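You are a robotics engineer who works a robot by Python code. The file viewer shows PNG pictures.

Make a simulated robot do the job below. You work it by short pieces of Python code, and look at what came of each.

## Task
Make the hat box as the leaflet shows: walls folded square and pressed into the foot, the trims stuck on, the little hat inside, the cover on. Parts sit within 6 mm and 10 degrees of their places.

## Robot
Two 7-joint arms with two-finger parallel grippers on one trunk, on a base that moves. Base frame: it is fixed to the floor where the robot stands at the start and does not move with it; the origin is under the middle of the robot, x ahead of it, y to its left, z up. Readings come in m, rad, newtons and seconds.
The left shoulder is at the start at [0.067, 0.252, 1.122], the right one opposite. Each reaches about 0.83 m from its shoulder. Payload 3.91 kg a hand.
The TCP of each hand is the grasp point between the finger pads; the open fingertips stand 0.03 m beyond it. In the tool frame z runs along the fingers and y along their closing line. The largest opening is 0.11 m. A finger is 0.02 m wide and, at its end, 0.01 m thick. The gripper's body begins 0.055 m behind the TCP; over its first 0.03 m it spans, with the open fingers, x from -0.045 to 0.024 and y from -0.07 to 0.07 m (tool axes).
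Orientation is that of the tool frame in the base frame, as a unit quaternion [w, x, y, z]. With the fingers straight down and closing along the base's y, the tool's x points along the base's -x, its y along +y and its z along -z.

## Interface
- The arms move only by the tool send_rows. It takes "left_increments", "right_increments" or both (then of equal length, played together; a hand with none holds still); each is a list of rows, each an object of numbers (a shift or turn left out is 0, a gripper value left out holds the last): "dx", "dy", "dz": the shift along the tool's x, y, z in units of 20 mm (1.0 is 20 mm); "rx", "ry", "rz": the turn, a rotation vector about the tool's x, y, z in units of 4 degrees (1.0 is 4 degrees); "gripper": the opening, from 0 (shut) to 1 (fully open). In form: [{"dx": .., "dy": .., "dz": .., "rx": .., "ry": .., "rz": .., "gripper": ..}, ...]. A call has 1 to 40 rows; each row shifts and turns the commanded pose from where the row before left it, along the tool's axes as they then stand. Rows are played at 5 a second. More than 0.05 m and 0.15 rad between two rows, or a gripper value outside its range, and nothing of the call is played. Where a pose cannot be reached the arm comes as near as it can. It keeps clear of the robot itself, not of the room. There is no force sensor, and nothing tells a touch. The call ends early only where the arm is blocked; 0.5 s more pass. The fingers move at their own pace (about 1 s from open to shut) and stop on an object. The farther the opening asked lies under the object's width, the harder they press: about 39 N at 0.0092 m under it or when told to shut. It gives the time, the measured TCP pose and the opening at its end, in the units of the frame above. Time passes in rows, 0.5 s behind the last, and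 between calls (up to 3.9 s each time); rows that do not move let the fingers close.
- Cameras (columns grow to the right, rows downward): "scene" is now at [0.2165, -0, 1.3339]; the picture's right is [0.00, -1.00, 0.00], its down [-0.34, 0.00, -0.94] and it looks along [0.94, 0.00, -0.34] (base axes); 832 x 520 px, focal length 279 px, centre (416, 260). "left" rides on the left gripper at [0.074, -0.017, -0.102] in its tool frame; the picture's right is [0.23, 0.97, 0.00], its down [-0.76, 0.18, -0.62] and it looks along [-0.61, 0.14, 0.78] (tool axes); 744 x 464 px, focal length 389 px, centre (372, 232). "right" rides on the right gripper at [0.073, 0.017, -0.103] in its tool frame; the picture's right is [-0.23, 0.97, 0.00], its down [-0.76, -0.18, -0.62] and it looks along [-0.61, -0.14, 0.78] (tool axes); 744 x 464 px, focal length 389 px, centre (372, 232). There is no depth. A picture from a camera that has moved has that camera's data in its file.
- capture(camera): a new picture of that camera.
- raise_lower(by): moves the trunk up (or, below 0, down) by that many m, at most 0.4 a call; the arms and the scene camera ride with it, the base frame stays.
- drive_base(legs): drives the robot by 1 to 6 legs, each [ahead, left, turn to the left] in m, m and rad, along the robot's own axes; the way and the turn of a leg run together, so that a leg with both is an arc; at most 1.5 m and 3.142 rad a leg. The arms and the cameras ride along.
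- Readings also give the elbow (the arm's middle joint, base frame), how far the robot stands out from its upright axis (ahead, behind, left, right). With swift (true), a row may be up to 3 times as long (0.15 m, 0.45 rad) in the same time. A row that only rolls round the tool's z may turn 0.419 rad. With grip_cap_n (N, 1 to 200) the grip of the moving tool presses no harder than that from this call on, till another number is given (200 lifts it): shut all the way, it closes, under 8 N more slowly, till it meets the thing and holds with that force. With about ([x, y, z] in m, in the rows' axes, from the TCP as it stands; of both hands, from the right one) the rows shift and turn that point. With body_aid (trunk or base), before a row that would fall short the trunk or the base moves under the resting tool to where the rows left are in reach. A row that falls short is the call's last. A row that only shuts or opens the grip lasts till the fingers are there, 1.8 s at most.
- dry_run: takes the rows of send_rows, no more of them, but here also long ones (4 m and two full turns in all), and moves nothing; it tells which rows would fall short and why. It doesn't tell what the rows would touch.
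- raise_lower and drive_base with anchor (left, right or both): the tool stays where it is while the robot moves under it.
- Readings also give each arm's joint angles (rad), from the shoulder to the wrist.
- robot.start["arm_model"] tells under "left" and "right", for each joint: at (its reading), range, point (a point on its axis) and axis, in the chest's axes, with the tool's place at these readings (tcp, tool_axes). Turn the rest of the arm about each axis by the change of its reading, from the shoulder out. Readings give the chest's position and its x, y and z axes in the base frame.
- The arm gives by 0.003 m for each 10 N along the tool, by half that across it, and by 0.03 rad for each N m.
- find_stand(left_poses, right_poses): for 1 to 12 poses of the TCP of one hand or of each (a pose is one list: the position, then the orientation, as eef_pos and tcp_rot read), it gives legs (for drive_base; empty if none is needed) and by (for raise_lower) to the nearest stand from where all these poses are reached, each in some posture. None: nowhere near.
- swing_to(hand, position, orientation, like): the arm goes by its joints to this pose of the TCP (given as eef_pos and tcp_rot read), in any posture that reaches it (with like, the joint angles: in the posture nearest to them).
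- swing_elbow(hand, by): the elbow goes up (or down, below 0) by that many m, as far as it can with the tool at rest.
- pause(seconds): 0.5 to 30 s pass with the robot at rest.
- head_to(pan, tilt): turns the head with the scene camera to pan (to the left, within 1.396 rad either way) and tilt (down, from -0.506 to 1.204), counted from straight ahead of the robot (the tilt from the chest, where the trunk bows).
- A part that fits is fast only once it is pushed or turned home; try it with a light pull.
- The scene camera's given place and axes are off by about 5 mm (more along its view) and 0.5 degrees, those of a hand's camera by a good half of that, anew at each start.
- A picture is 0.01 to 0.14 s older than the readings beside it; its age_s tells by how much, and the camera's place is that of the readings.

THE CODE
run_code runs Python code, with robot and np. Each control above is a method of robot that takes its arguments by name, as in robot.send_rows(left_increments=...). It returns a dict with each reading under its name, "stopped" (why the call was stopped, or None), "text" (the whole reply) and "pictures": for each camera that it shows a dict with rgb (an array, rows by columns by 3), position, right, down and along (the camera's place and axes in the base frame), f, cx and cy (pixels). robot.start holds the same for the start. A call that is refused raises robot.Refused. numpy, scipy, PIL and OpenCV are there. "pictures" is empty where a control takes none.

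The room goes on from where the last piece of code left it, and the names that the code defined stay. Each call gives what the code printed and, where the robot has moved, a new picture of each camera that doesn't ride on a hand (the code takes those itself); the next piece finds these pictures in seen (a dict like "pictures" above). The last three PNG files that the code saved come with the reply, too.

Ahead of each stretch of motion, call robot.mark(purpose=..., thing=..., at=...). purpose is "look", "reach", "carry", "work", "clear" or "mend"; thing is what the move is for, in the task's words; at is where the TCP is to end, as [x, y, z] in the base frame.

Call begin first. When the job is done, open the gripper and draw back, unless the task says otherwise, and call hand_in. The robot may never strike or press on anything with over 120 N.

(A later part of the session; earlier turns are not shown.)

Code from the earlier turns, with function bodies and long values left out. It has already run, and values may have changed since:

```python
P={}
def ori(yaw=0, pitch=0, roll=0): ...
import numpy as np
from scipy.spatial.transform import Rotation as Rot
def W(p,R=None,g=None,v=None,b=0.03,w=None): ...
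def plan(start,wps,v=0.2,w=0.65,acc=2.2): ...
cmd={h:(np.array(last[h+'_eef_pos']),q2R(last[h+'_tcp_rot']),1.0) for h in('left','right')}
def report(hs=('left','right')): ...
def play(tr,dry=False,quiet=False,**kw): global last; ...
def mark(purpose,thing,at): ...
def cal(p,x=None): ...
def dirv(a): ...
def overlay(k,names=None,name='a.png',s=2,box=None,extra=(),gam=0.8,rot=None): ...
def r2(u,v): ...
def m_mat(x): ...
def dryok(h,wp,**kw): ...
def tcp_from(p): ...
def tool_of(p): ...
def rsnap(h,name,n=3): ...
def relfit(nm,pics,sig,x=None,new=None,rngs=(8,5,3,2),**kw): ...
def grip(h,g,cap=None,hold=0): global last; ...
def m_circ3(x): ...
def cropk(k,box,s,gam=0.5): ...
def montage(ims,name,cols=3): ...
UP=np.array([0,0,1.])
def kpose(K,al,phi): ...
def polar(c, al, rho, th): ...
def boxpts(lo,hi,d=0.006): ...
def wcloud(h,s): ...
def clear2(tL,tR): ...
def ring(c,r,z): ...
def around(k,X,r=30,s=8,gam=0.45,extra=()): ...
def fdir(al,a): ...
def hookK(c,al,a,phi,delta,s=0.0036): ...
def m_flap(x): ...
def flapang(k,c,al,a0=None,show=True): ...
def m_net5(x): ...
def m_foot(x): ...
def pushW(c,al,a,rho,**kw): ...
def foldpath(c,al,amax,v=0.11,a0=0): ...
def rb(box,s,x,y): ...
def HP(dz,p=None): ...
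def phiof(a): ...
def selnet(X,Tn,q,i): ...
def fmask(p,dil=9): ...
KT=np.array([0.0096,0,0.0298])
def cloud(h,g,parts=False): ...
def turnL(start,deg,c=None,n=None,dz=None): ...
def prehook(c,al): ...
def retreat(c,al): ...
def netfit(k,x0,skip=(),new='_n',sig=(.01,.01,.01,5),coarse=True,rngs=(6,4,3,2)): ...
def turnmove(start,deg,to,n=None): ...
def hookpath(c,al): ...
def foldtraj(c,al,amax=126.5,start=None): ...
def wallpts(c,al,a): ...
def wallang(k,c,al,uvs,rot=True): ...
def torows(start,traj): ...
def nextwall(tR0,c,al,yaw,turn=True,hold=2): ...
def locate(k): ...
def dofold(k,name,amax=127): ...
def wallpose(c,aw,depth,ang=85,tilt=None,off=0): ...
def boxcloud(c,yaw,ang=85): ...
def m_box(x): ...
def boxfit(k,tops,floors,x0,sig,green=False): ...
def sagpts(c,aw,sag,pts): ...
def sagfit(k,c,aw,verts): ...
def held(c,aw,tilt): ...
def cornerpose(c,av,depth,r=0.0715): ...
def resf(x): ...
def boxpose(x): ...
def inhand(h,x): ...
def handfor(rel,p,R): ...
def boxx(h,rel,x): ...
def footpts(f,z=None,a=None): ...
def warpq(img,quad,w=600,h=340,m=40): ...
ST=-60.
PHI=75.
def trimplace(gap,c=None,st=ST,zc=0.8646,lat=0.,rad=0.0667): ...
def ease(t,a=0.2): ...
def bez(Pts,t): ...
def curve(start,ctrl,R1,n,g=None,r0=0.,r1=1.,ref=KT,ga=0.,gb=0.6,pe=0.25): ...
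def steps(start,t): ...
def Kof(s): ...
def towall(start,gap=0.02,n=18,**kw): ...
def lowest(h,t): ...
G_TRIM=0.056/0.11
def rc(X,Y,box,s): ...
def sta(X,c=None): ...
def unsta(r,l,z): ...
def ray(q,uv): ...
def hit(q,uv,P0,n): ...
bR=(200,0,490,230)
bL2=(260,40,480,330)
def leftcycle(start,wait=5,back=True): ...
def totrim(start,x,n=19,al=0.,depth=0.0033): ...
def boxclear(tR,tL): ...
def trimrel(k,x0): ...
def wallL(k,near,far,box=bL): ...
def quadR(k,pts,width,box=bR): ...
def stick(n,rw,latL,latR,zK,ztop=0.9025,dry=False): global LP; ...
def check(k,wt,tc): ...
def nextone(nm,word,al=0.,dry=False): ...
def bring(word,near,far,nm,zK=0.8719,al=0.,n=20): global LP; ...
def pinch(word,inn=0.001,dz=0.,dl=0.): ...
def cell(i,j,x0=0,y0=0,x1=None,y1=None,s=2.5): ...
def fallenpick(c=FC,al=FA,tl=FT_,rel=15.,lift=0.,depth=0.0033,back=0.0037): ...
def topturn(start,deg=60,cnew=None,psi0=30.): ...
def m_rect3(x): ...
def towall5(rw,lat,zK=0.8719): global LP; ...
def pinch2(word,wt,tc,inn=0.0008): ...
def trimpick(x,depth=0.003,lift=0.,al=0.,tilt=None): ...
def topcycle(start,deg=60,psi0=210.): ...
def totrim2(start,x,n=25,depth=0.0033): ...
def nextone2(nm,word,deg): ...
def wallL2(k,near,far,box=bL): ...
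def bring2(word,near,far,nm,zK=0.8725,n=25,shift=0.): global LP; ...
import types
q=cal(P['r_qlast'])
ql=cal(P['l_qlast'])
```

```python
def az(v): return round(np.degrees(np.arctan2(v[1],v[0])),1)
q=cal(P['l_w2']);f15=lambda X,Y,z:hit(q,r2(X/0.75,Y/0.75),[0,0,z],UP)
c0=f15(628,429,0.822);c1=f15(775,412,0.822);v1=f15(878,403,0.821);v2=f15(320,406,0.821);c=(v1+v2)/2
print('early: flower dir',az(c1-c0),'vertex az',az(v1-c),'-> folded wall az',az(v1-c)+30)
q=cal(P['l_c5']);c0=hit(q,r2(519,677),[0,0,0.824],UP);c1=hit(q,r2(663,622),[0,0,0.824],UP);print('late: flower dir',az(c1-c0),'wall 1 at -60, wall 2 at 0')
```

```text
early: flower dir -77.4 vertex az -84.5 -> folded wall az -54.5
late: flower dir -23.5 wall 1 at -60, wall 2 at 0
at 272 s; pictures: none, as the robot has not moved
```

```python
ql=cal(P['l_s']);print('pre-pinch: trim mid',[np.round(sta(hit(ql,rc(*X,bL2,5),[0,0,0.8838],UP)),4) for X in [(516,995),(703,255)]],'Kcmd 0.0678')
print(' K corner',np.round(sta(hit(ql,rc(440,1099,bL2,5),[0,0,0.8705],UP)),4),' wall',np.round(sta(hit(ql,rc(379,953,bL2,5),[0,0,0.9029],UP)),4))
ql=cal(P['l_qlast']);print('now K corner',np.round(sta(hit(ql,rc(410,1108,bL2,5),[0,0,0.8708],UP)),4))
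print('wall edge (outer face)',[np.round(sta(hit(ql,rc(*X,bL2,5),unsta(0,-0.0352,0),dirv(ST+90))),4) for X in [(308,918),(352,1110),(395,1345)]])
def rollpose(K,roll):
    R=Rot.from_rotvec(dirv(ST)*np.radians(roll)).as_matrix()@ori(ST,-PHI);return K-R@KT,R
s=rollpose(unsta(0.066,0.004,0.867),10.6);y=s[1][:,1];print('closing axis',np.round([y@dirv(ST+90),y[2]],3))
print(clear2([cmd['left']],[s+(0.6,)]),wcloud('right',s+(0.6,))[:,2].min())
play({'right':plan(cmd['right'],[W(*s)])},dry=True)
```

```text
pre-pinch: trim mid [array([ 0.0728, -0.0282,  0.8838]), array([0.0727, 0.0315, 0.8838])] Kcmd 0.0678
 K corner [ 0.0684 -0.0299  0.8705]  wall [ 0.0685 -0.0361  0.9029]
now K corner [ 0.0669 -0.0311  0.8708]
wall edge (outer face) [array([ 0.0647, -0.0352,  0.9029]), array([ 0.0652, -0.0352,  0.8798]), array([ 0.0652, -0.0352,  0.8342])]
closing axis [0.983 0.184]
[18] 0.8288075238611842
3 rows; dry: every row is in reach
at 272 s; pictures: scene
```

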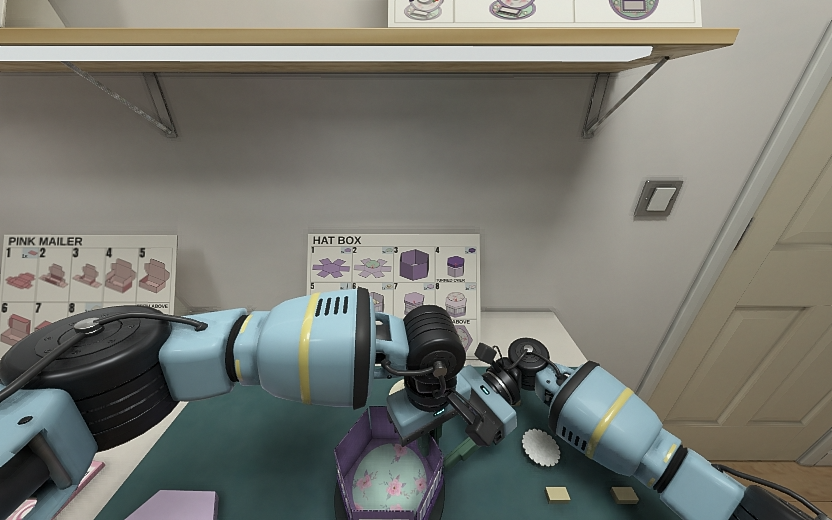

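```python
p0,R0=rollpose(unsta(0.0672,0.0041,0.8666),10.6);p1,R1=rollpose(unsta(0.0653,0.0041,0.8666),10.6)
mark('mend','last striped trim, which slid down the wall',p1)
p,R,g=cmd['right']
t=[(p+dirv(ST)*0.0004,R,0.645)]+plan((p+dirv(ST)*0.0004,R,0.645),[W(p0,R0,0.645)],0.05,0.3)+[(p1,R1,0.645),(p1,R1,0.645)]
play({'right':t},quiet=True)
rsnap('right','r_m1');rsnap('left','l_m1')
overlay('r_m1',[],name='a.png',s=5,box=bR,gam=0.6);overlay('l_m1',[],name='b.png',s=5,box=bL2,gam=0.6);report(['right'])
```

```text
NOTE ["right joints allow a turn about the tool's z of: [5.585, -1.396]"]
right p [ 0.5665 -0.2095  0.8634] err mm [-1.3 -1.  -1.7] rot err deg [ 0.01  0.15 -0.04] grip 0.0708 
   q [1.339, 0.417, -0.951, 1.234, -0.953, 1.45, -1.719] elbow [0.5221, -0.3913, 0.9284]
t 274.3 stopped None chest [0.1626, -0.1223, 1.1323] [0.8444, 0.2575, -0.4698]
at 274 s; pictures: scene, a.png, b.png
```

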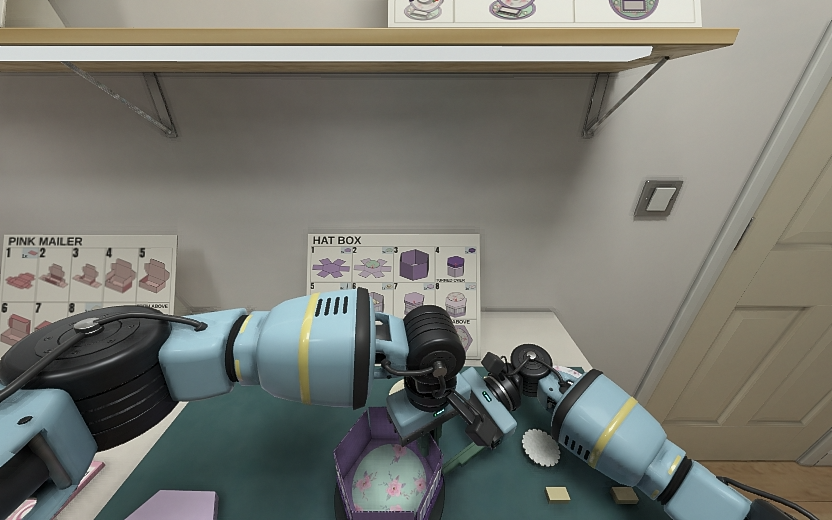

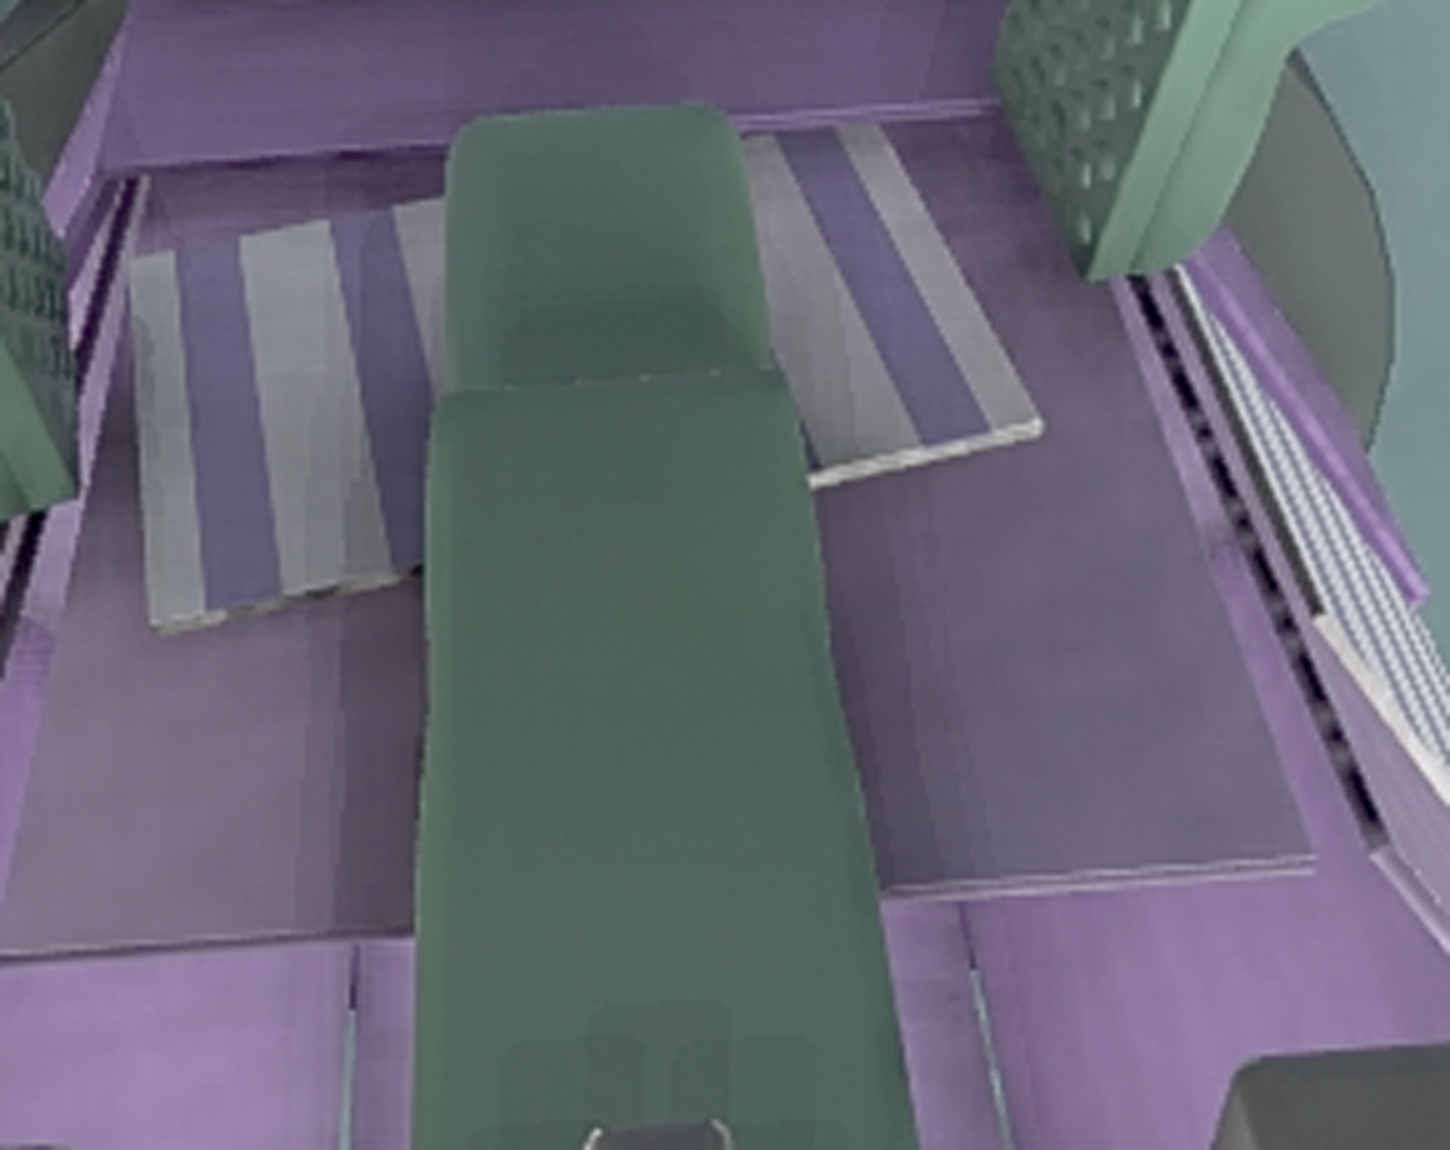

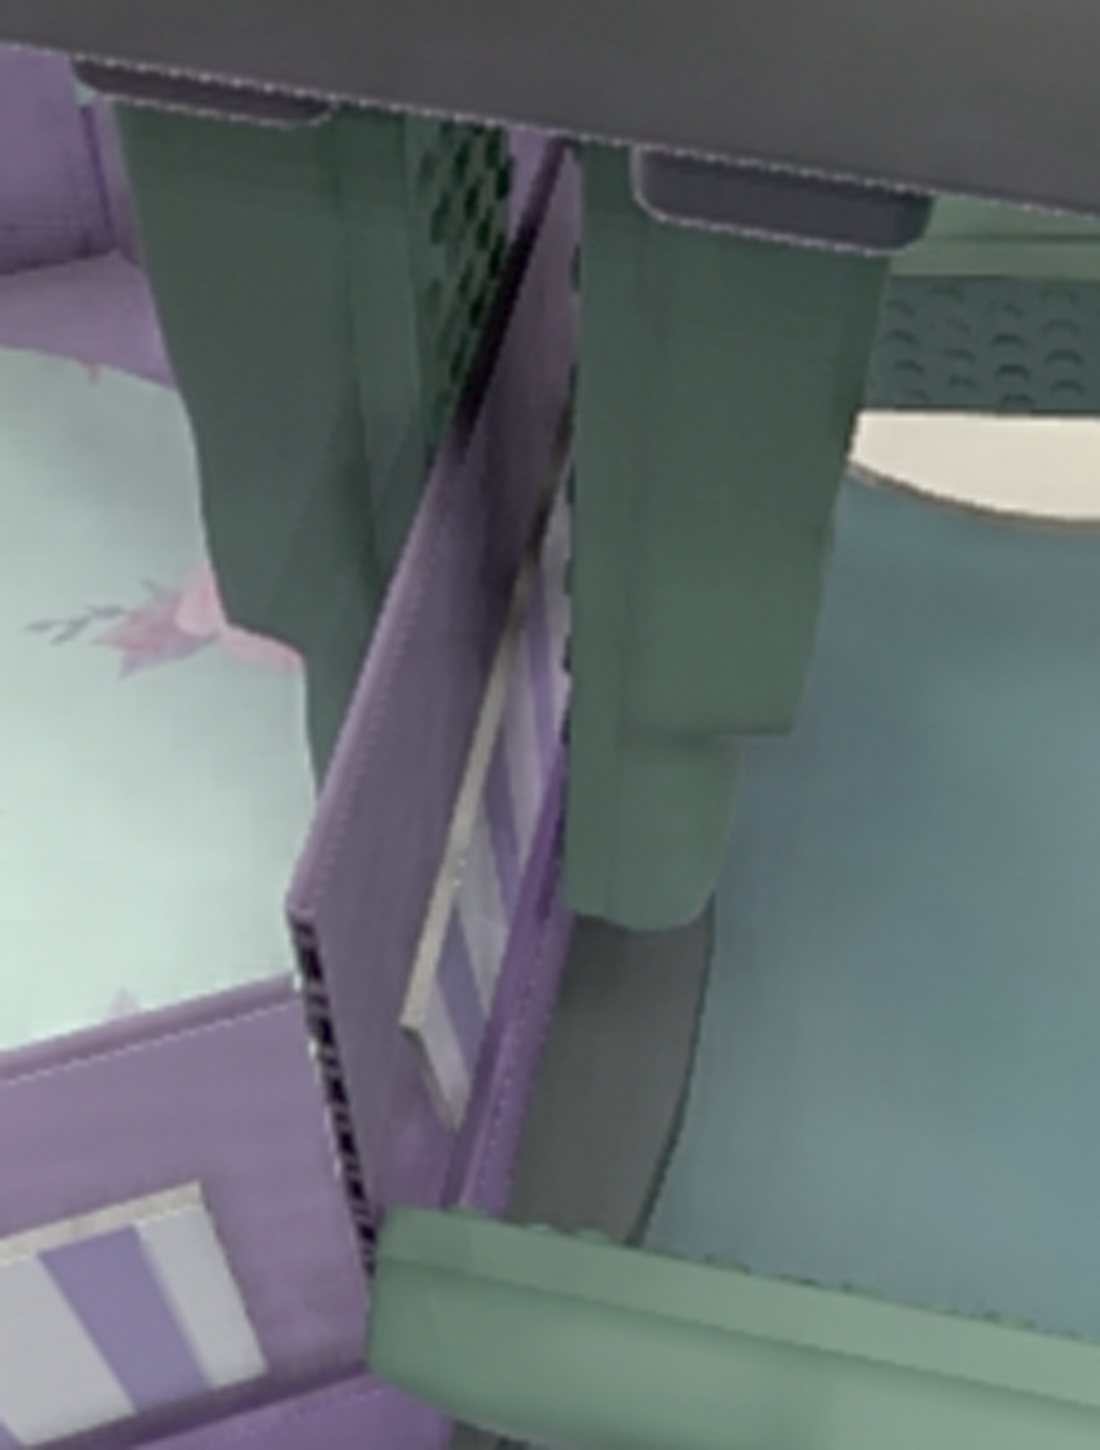

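```python
pb,_=rollpose(unsta(0.0666,0.0043,0.8666),10.6);p1,R1=rollpose(unsta(0.0653,0.0043,0.8666),10.6)
play({'right':[(pb,R1,0.645),(pb,R1,0.598),(pb,R1,0.598),(pb,R1,0.598),(p1,R1,0.598),(p1,R1,0.598)]+[(p1,R1,G_TRIM)]*4},grip_cap_n=5)
rsnap('right','r_m2');rsnap('left','l_m2')
overlay('r_m2',[],name='a.png',s=5,box=bR,gam=0.6);overlay('l_m2',[],name='b.png',s=5,box=bL2,gam=0.6)
```

```text
NOTE ["right joints allow a turn about the tool's z of: [5.585, -1.396]"]
right p [ 0.5672 -0.2106  0.8633] err mm [-0.8 -2.3 -1.8] rot err deg [0.04 0.33 0.03] grip 0.0597 
   q [1.339, 0.415, -0.951, 1.23, -0.955, 1.45, -1.721] elbow [0.5221, -0.3913, 0.9284]
t 277.0 stopped None chest [0.1625, -0.1223, 1.1323] [0.8444, 0.2575, -0.4698]
at 277 s; pictures: scene, a.png, b.png
```

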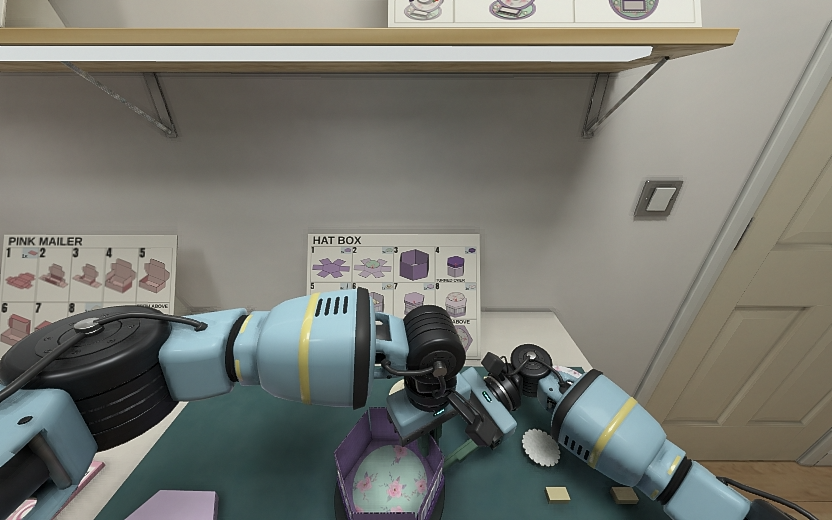

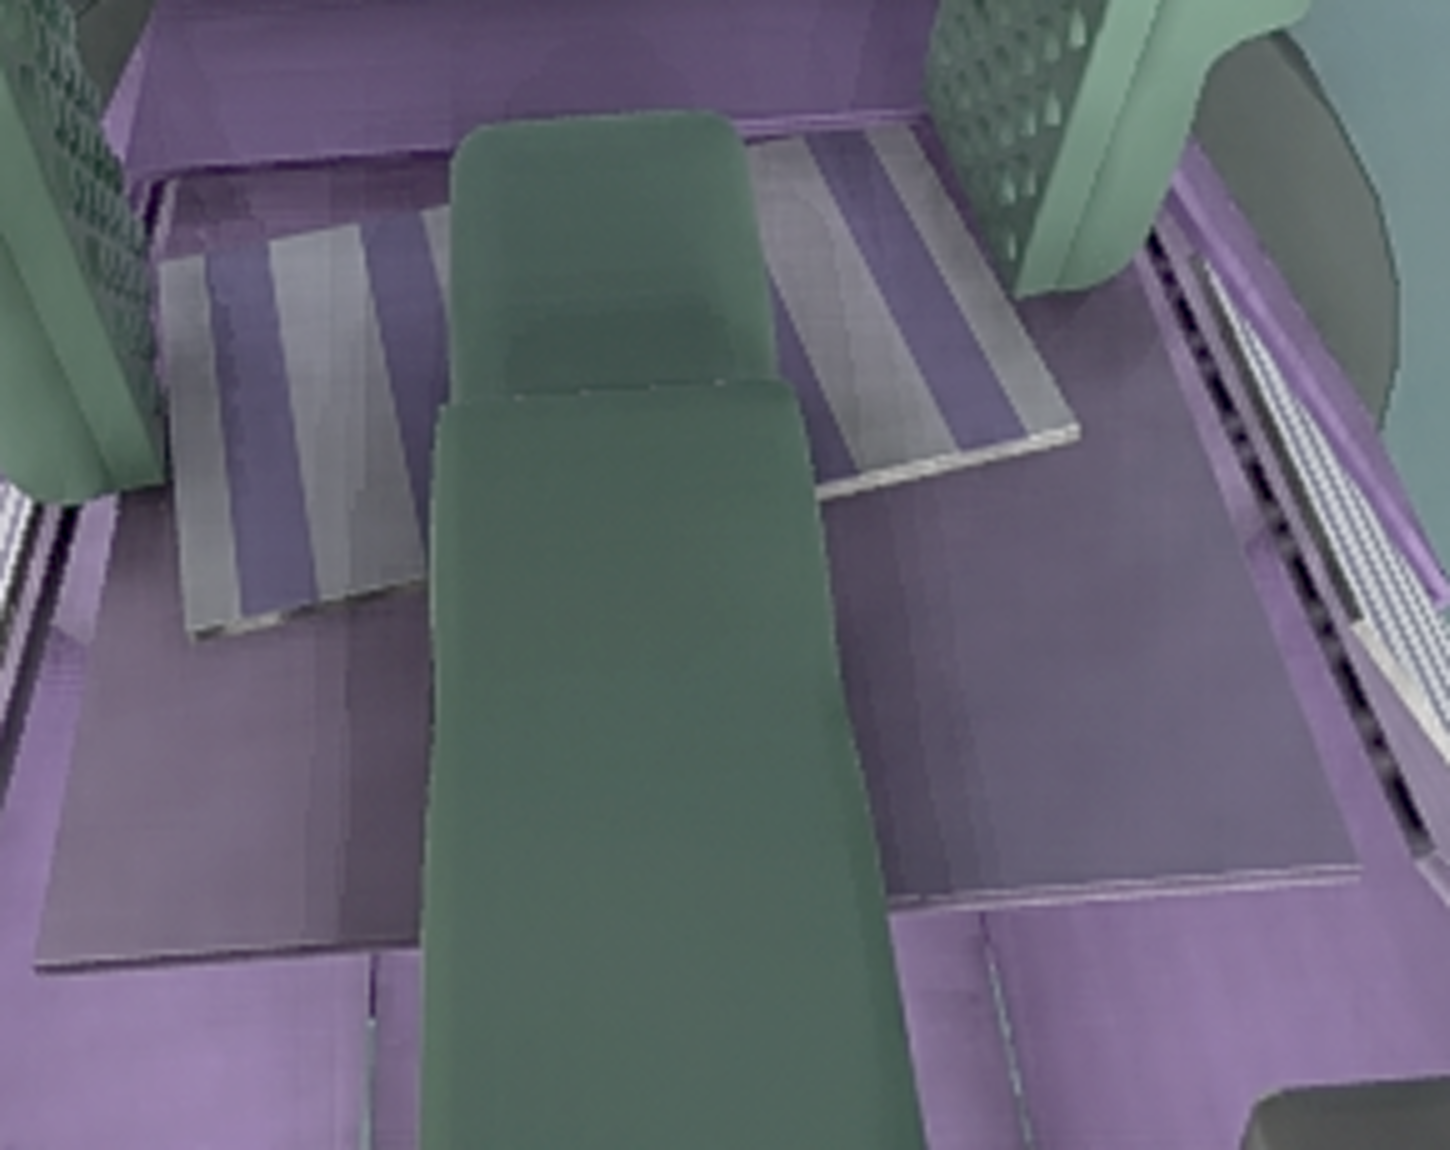

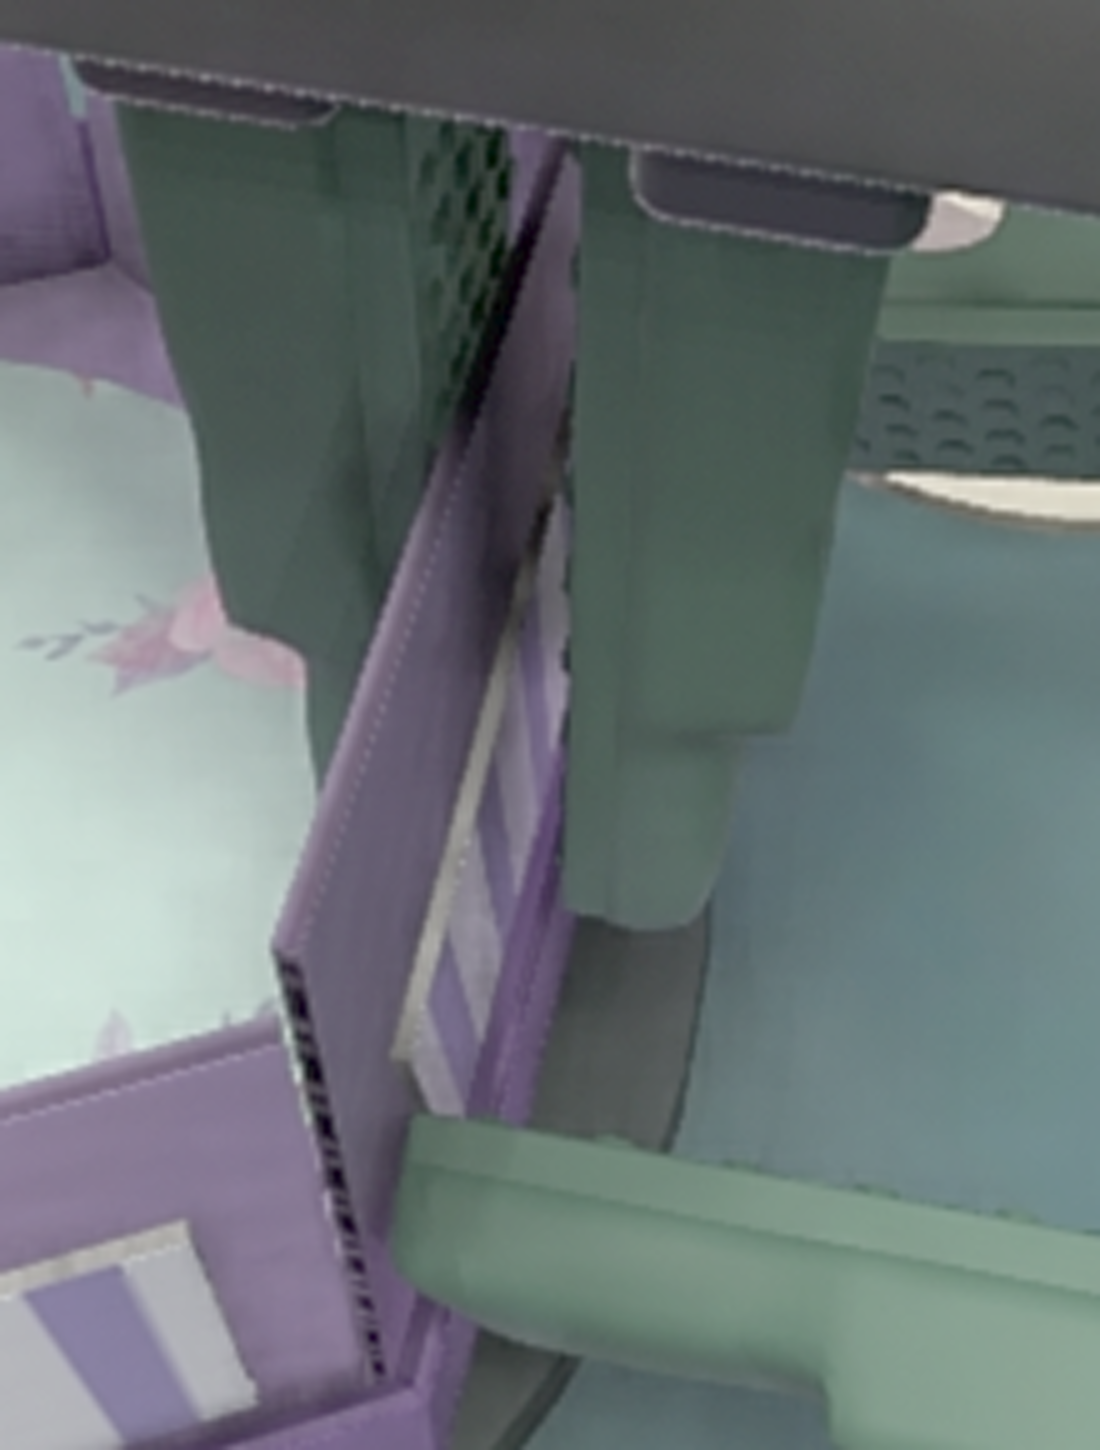

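```python
pa,Ra=rollpose(unsta(0.0665,0.0043,0.8666),10.6);pb,Rb=rollpose(unsta(0.0667,0.0038,0.8688),7.5)
play({'right':[(pa,Ra,G_TRIM),((pa+pb)/2,rollpose(pa,9.05)[1],G_TRIM),(pb,Rb,G_TRIM)]})
rsnap('right','r_m3');rsnap('left','l_m3')
overlay('r_m3',[],name='a.png',s=5,box=bR,gam=0.6);overlay('l_m3',[],name='b.png',s=5,box=bL2,gam=0.6)
```

```text
NOTE ["right joints allow a turn about the tool's z of: [5.411, -1.396]"]
right p [ 0.568  -0.2101  0.8653] err mm [-0.2 -0.3 -2. ] rot err deg [-0.27 -0.21  0.05] grip 0.0594 
   q [1.354, 0.417, -0.962, 1.227, -0.951, 1.461, -1.67] elbow [0.5253, -0.3936, 0.9312]
t 277.9 stopped None chest [0.1626, -0.1223, 1.1323] [0.8444, 0.2574, -0.4698]
at 278 s; pictures: scene, a.png, b.png
```

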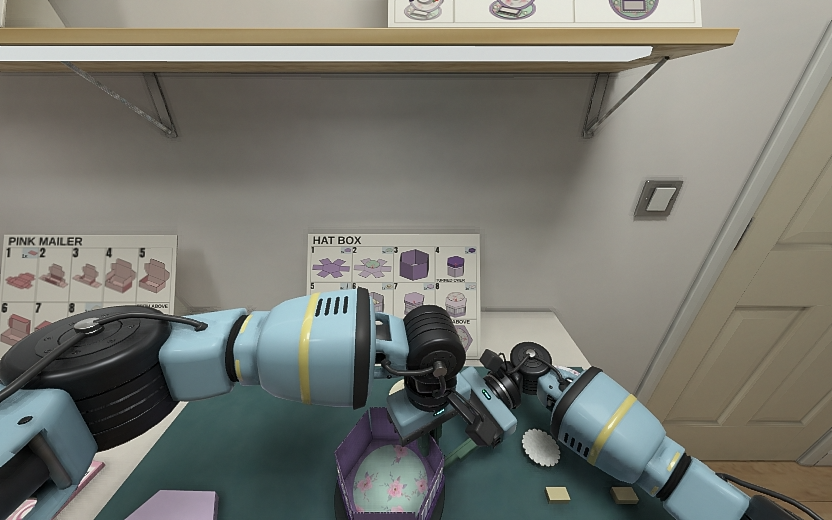

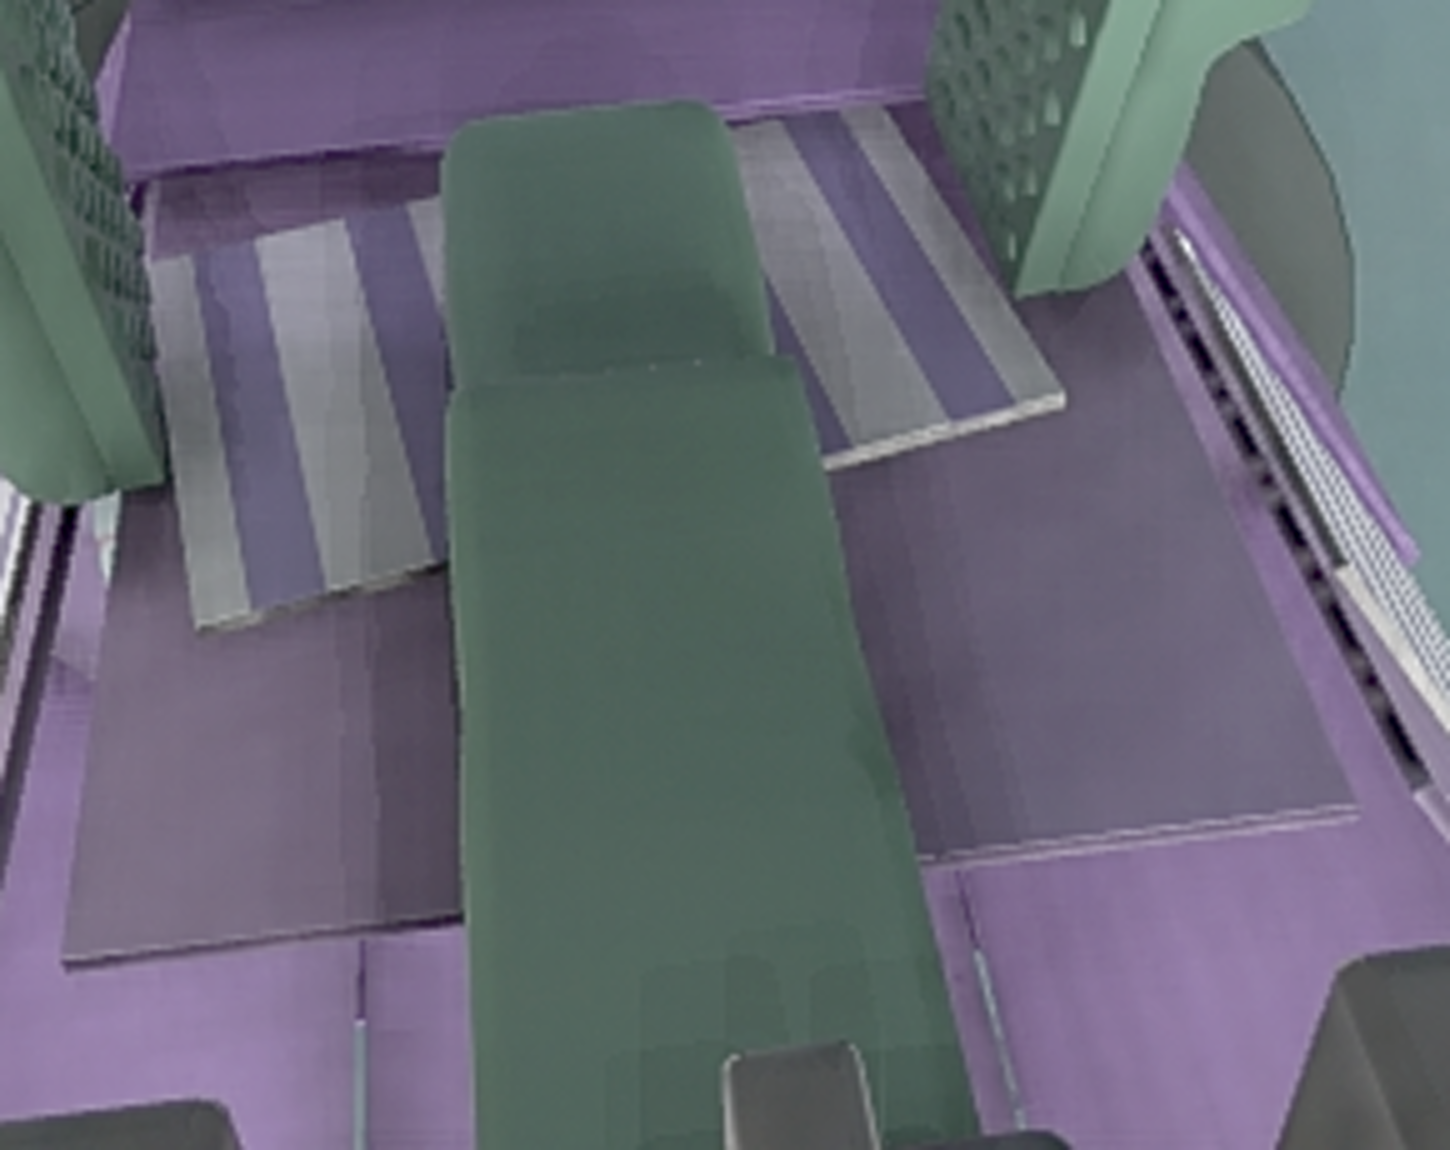

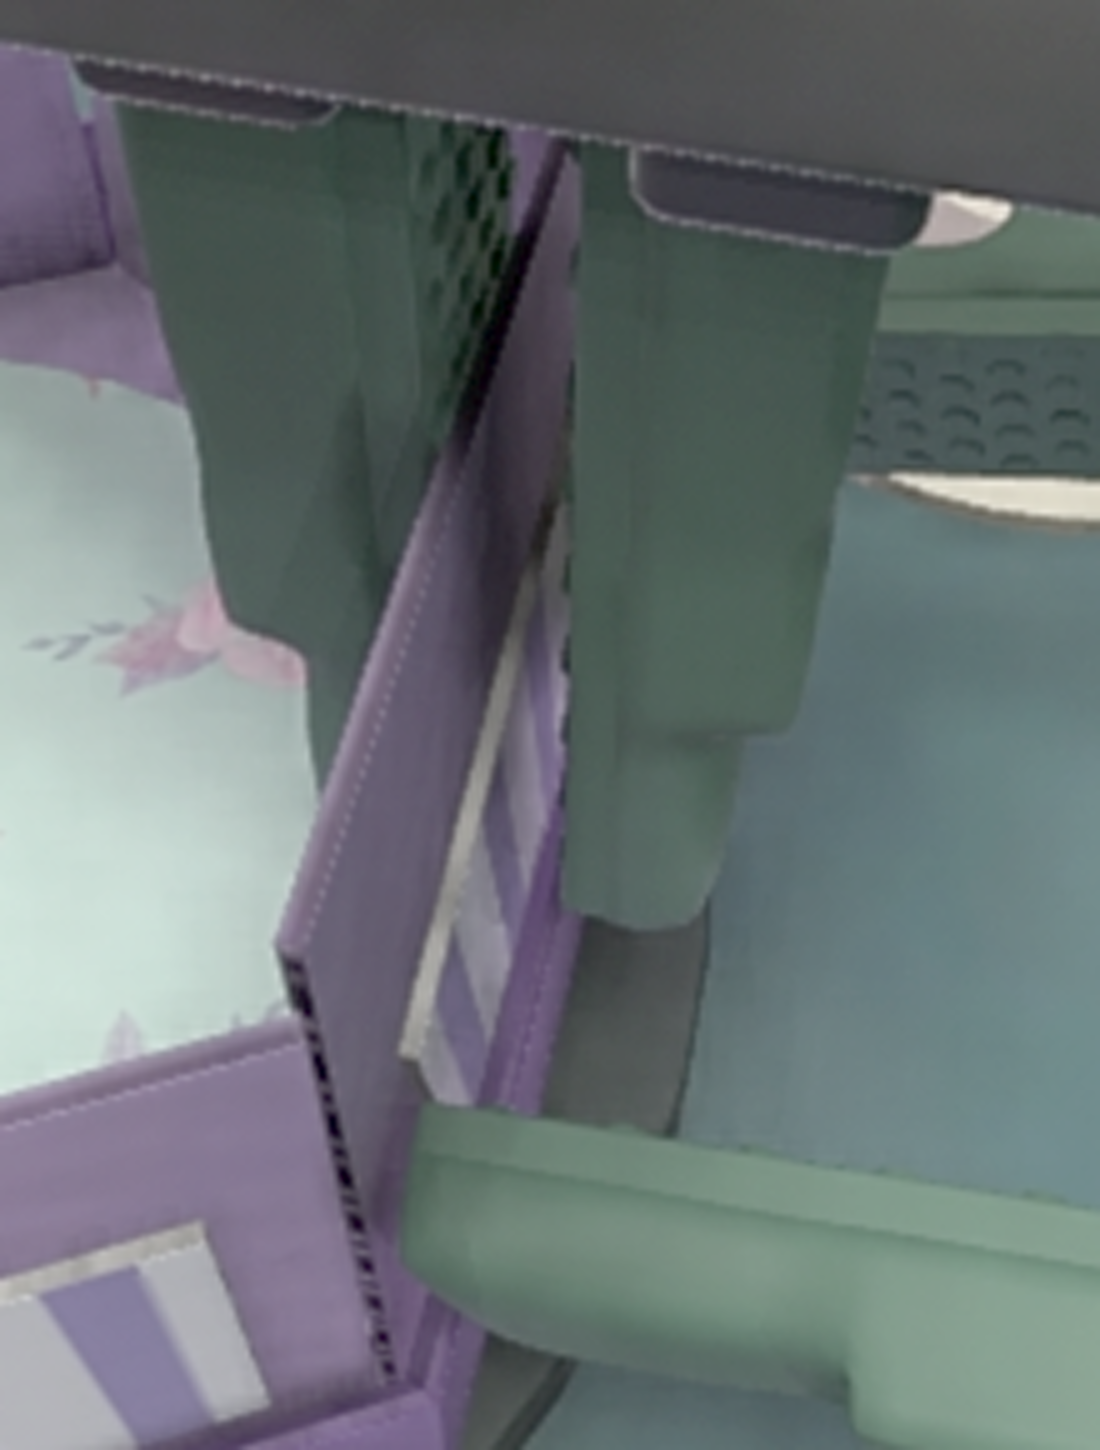

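```python
grip('left',0.17,cap=200)
rsnap('left','l_m4')
pc,Rc=rollpose(unsta(0.0667,0.0033,0.8708),4.5)
play({'right':[((pb+pc)/2,rollpose(pa,6)[1],G_TRIM),(pc,Rc,G_TRIM)]},grip_cap_n=9)
rsnap('right','r_m5');rsnap('left','l_m5')
overlay('l_m4',[],name='a.png',s=5,box=bL2,gam=0.6);overlay('r_m5',[],name='b.png',s=5,box=bR,gam=0.6);overlay('l_m5',[],name='c.png',s=5,box=bL2,gam=0.6)
```

```text
left grip 0.0183 t 278.5 None
NOTE ["right joints allow a turn about the tool's z of: [5.411, -1.396]"]
right p [ 0.566  -0.2121  0.8681] err mm [-1.6 -1.9 -1.1] rot err deg [-0.1   0.05 -0.18] grip 0.0575 
   q [1.363, 0.417, -0.97, 1.223, -0.942, 1.471, -1.618] elbow [0.5254, -0.3912, 0.9308]
t 279.2 stopped None chest [0.1626, -0.1222, 1.1323] [0.8444, 0.2574, -0.4698]
at 279 s; pictures: scene, a.png, b.png, c.png
```

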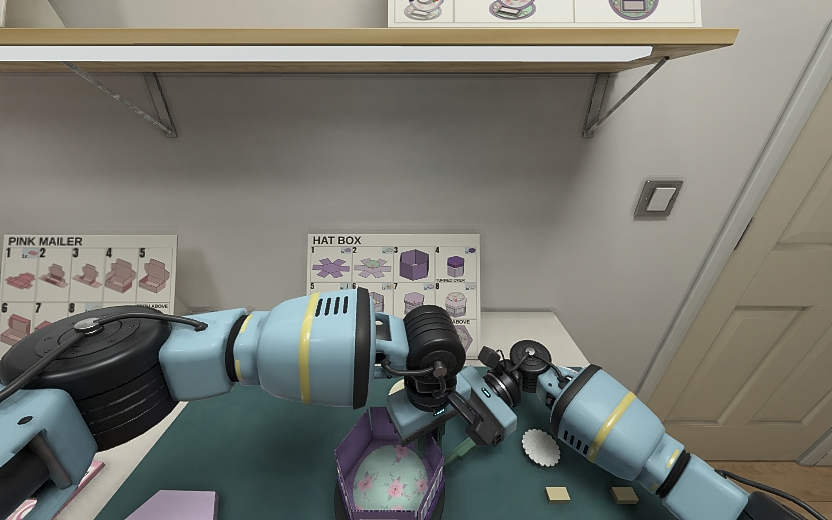

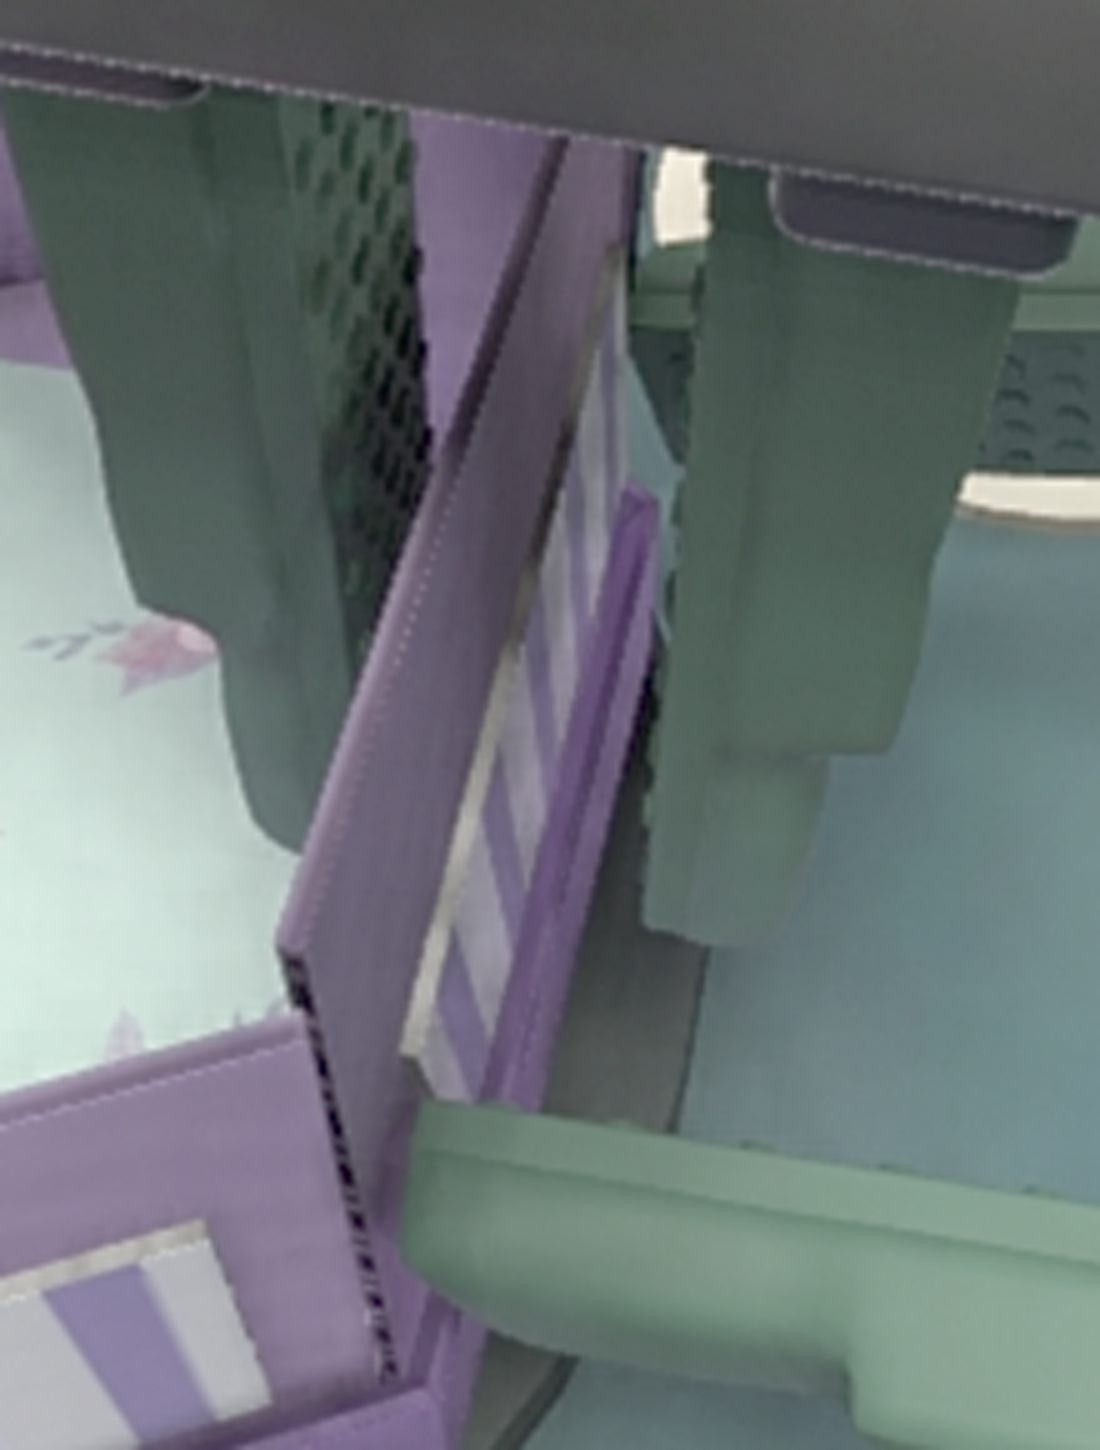

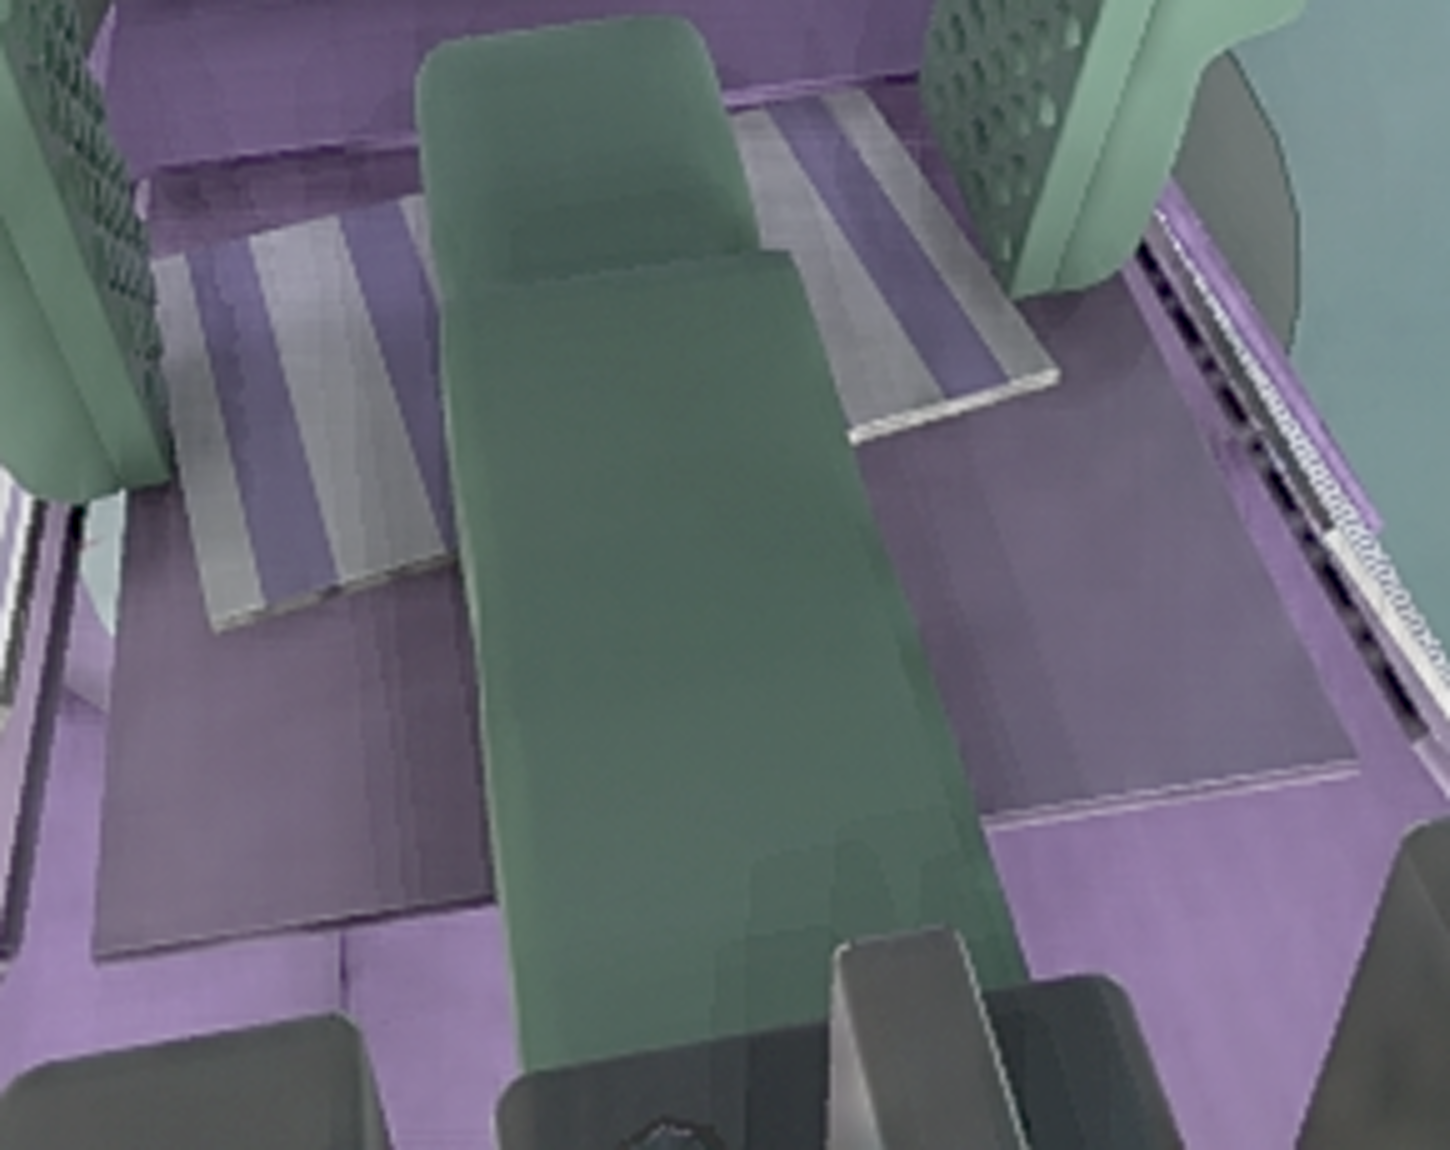

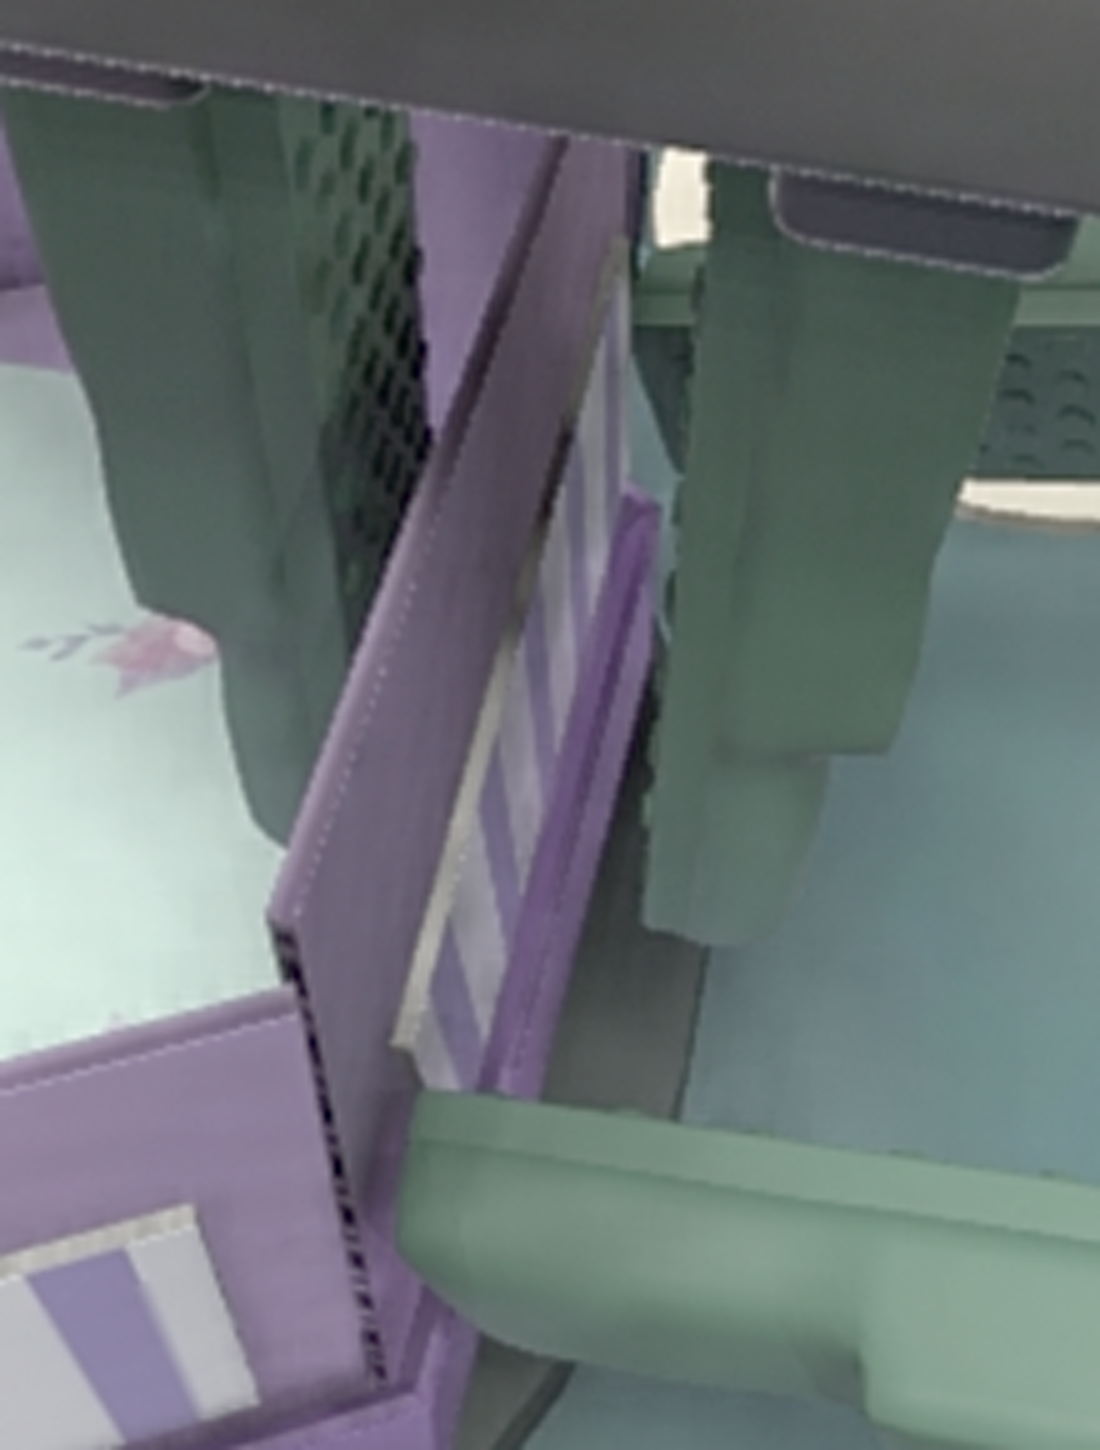

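```python
def onwall(k,wt,pts):
    q=cal(P[k]);f=lambda r,S:np.array([sta(hit(q,rc(*X,bR,5),unsta(r,0,0),dirv(ST))) for X in S])[:,1:]
    a,b=f(0.0652,wt);e=(b-a)/np.linalg.norm(b-a);n=np.array([-e[1],e[0]]);T=f(0.067,pts)-(a+b)/2
    print(k,'wall roll',round(np.degrees(np.arctan2(e[1],e[0])),1),'top z',round((a[1]+b[1])/2,4),'lat',round((a[0]+b[0])/2,4),np.round(np.c_[T@e,T@n]*1000,1).tolist())
onwall('r_qlast',[(1314,662),(103,957)],[(997,316),(194,624)])
onwall('r_m2',[(1361,867),(35,963)],[(1078,425),(192,632)])
onwall('r_m3',[(1358,807),(63,961)],[(1065,394),(197,626)])
onwall('r_m5',[(1358,761),(94,955)],[(1058,370),(214,626)])
for k,pts in dict(l_qlast=[(294,915),(412,1028)],l_m3=[(288,950),(410,1054)],l_m5=[(279,920),(403,1045)]).items(): print(k,pts)
```

```text
r_qlast wall roll -0.3 top z 0.9044 lat 0.0021 [[-28.3, -30.4], [30.0, -19.3]]
r_m2 wall roll -0.1 top z 0.9049 lat 0.0006 [[-28.2, -30.5], [29.9, -19.3]]
r_m3 wall roll -0.2 top z 0.9048 lat 0.0006 [[-28.5, -30.7], [30.4, -19.7]]
r_m5 wall roll -1.2 top z 0.9056 lat 0.0005 [[-28.4, -30.4], [30.1, -19.2]]
l_qlast [(294, 915), (412, 1028)]
l_m3 [(288, 950), (410, 1054)]
l_m5 [(279, 920), (403, 1045)]
at 279 s; pictures: none, as the robot has not moved
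```

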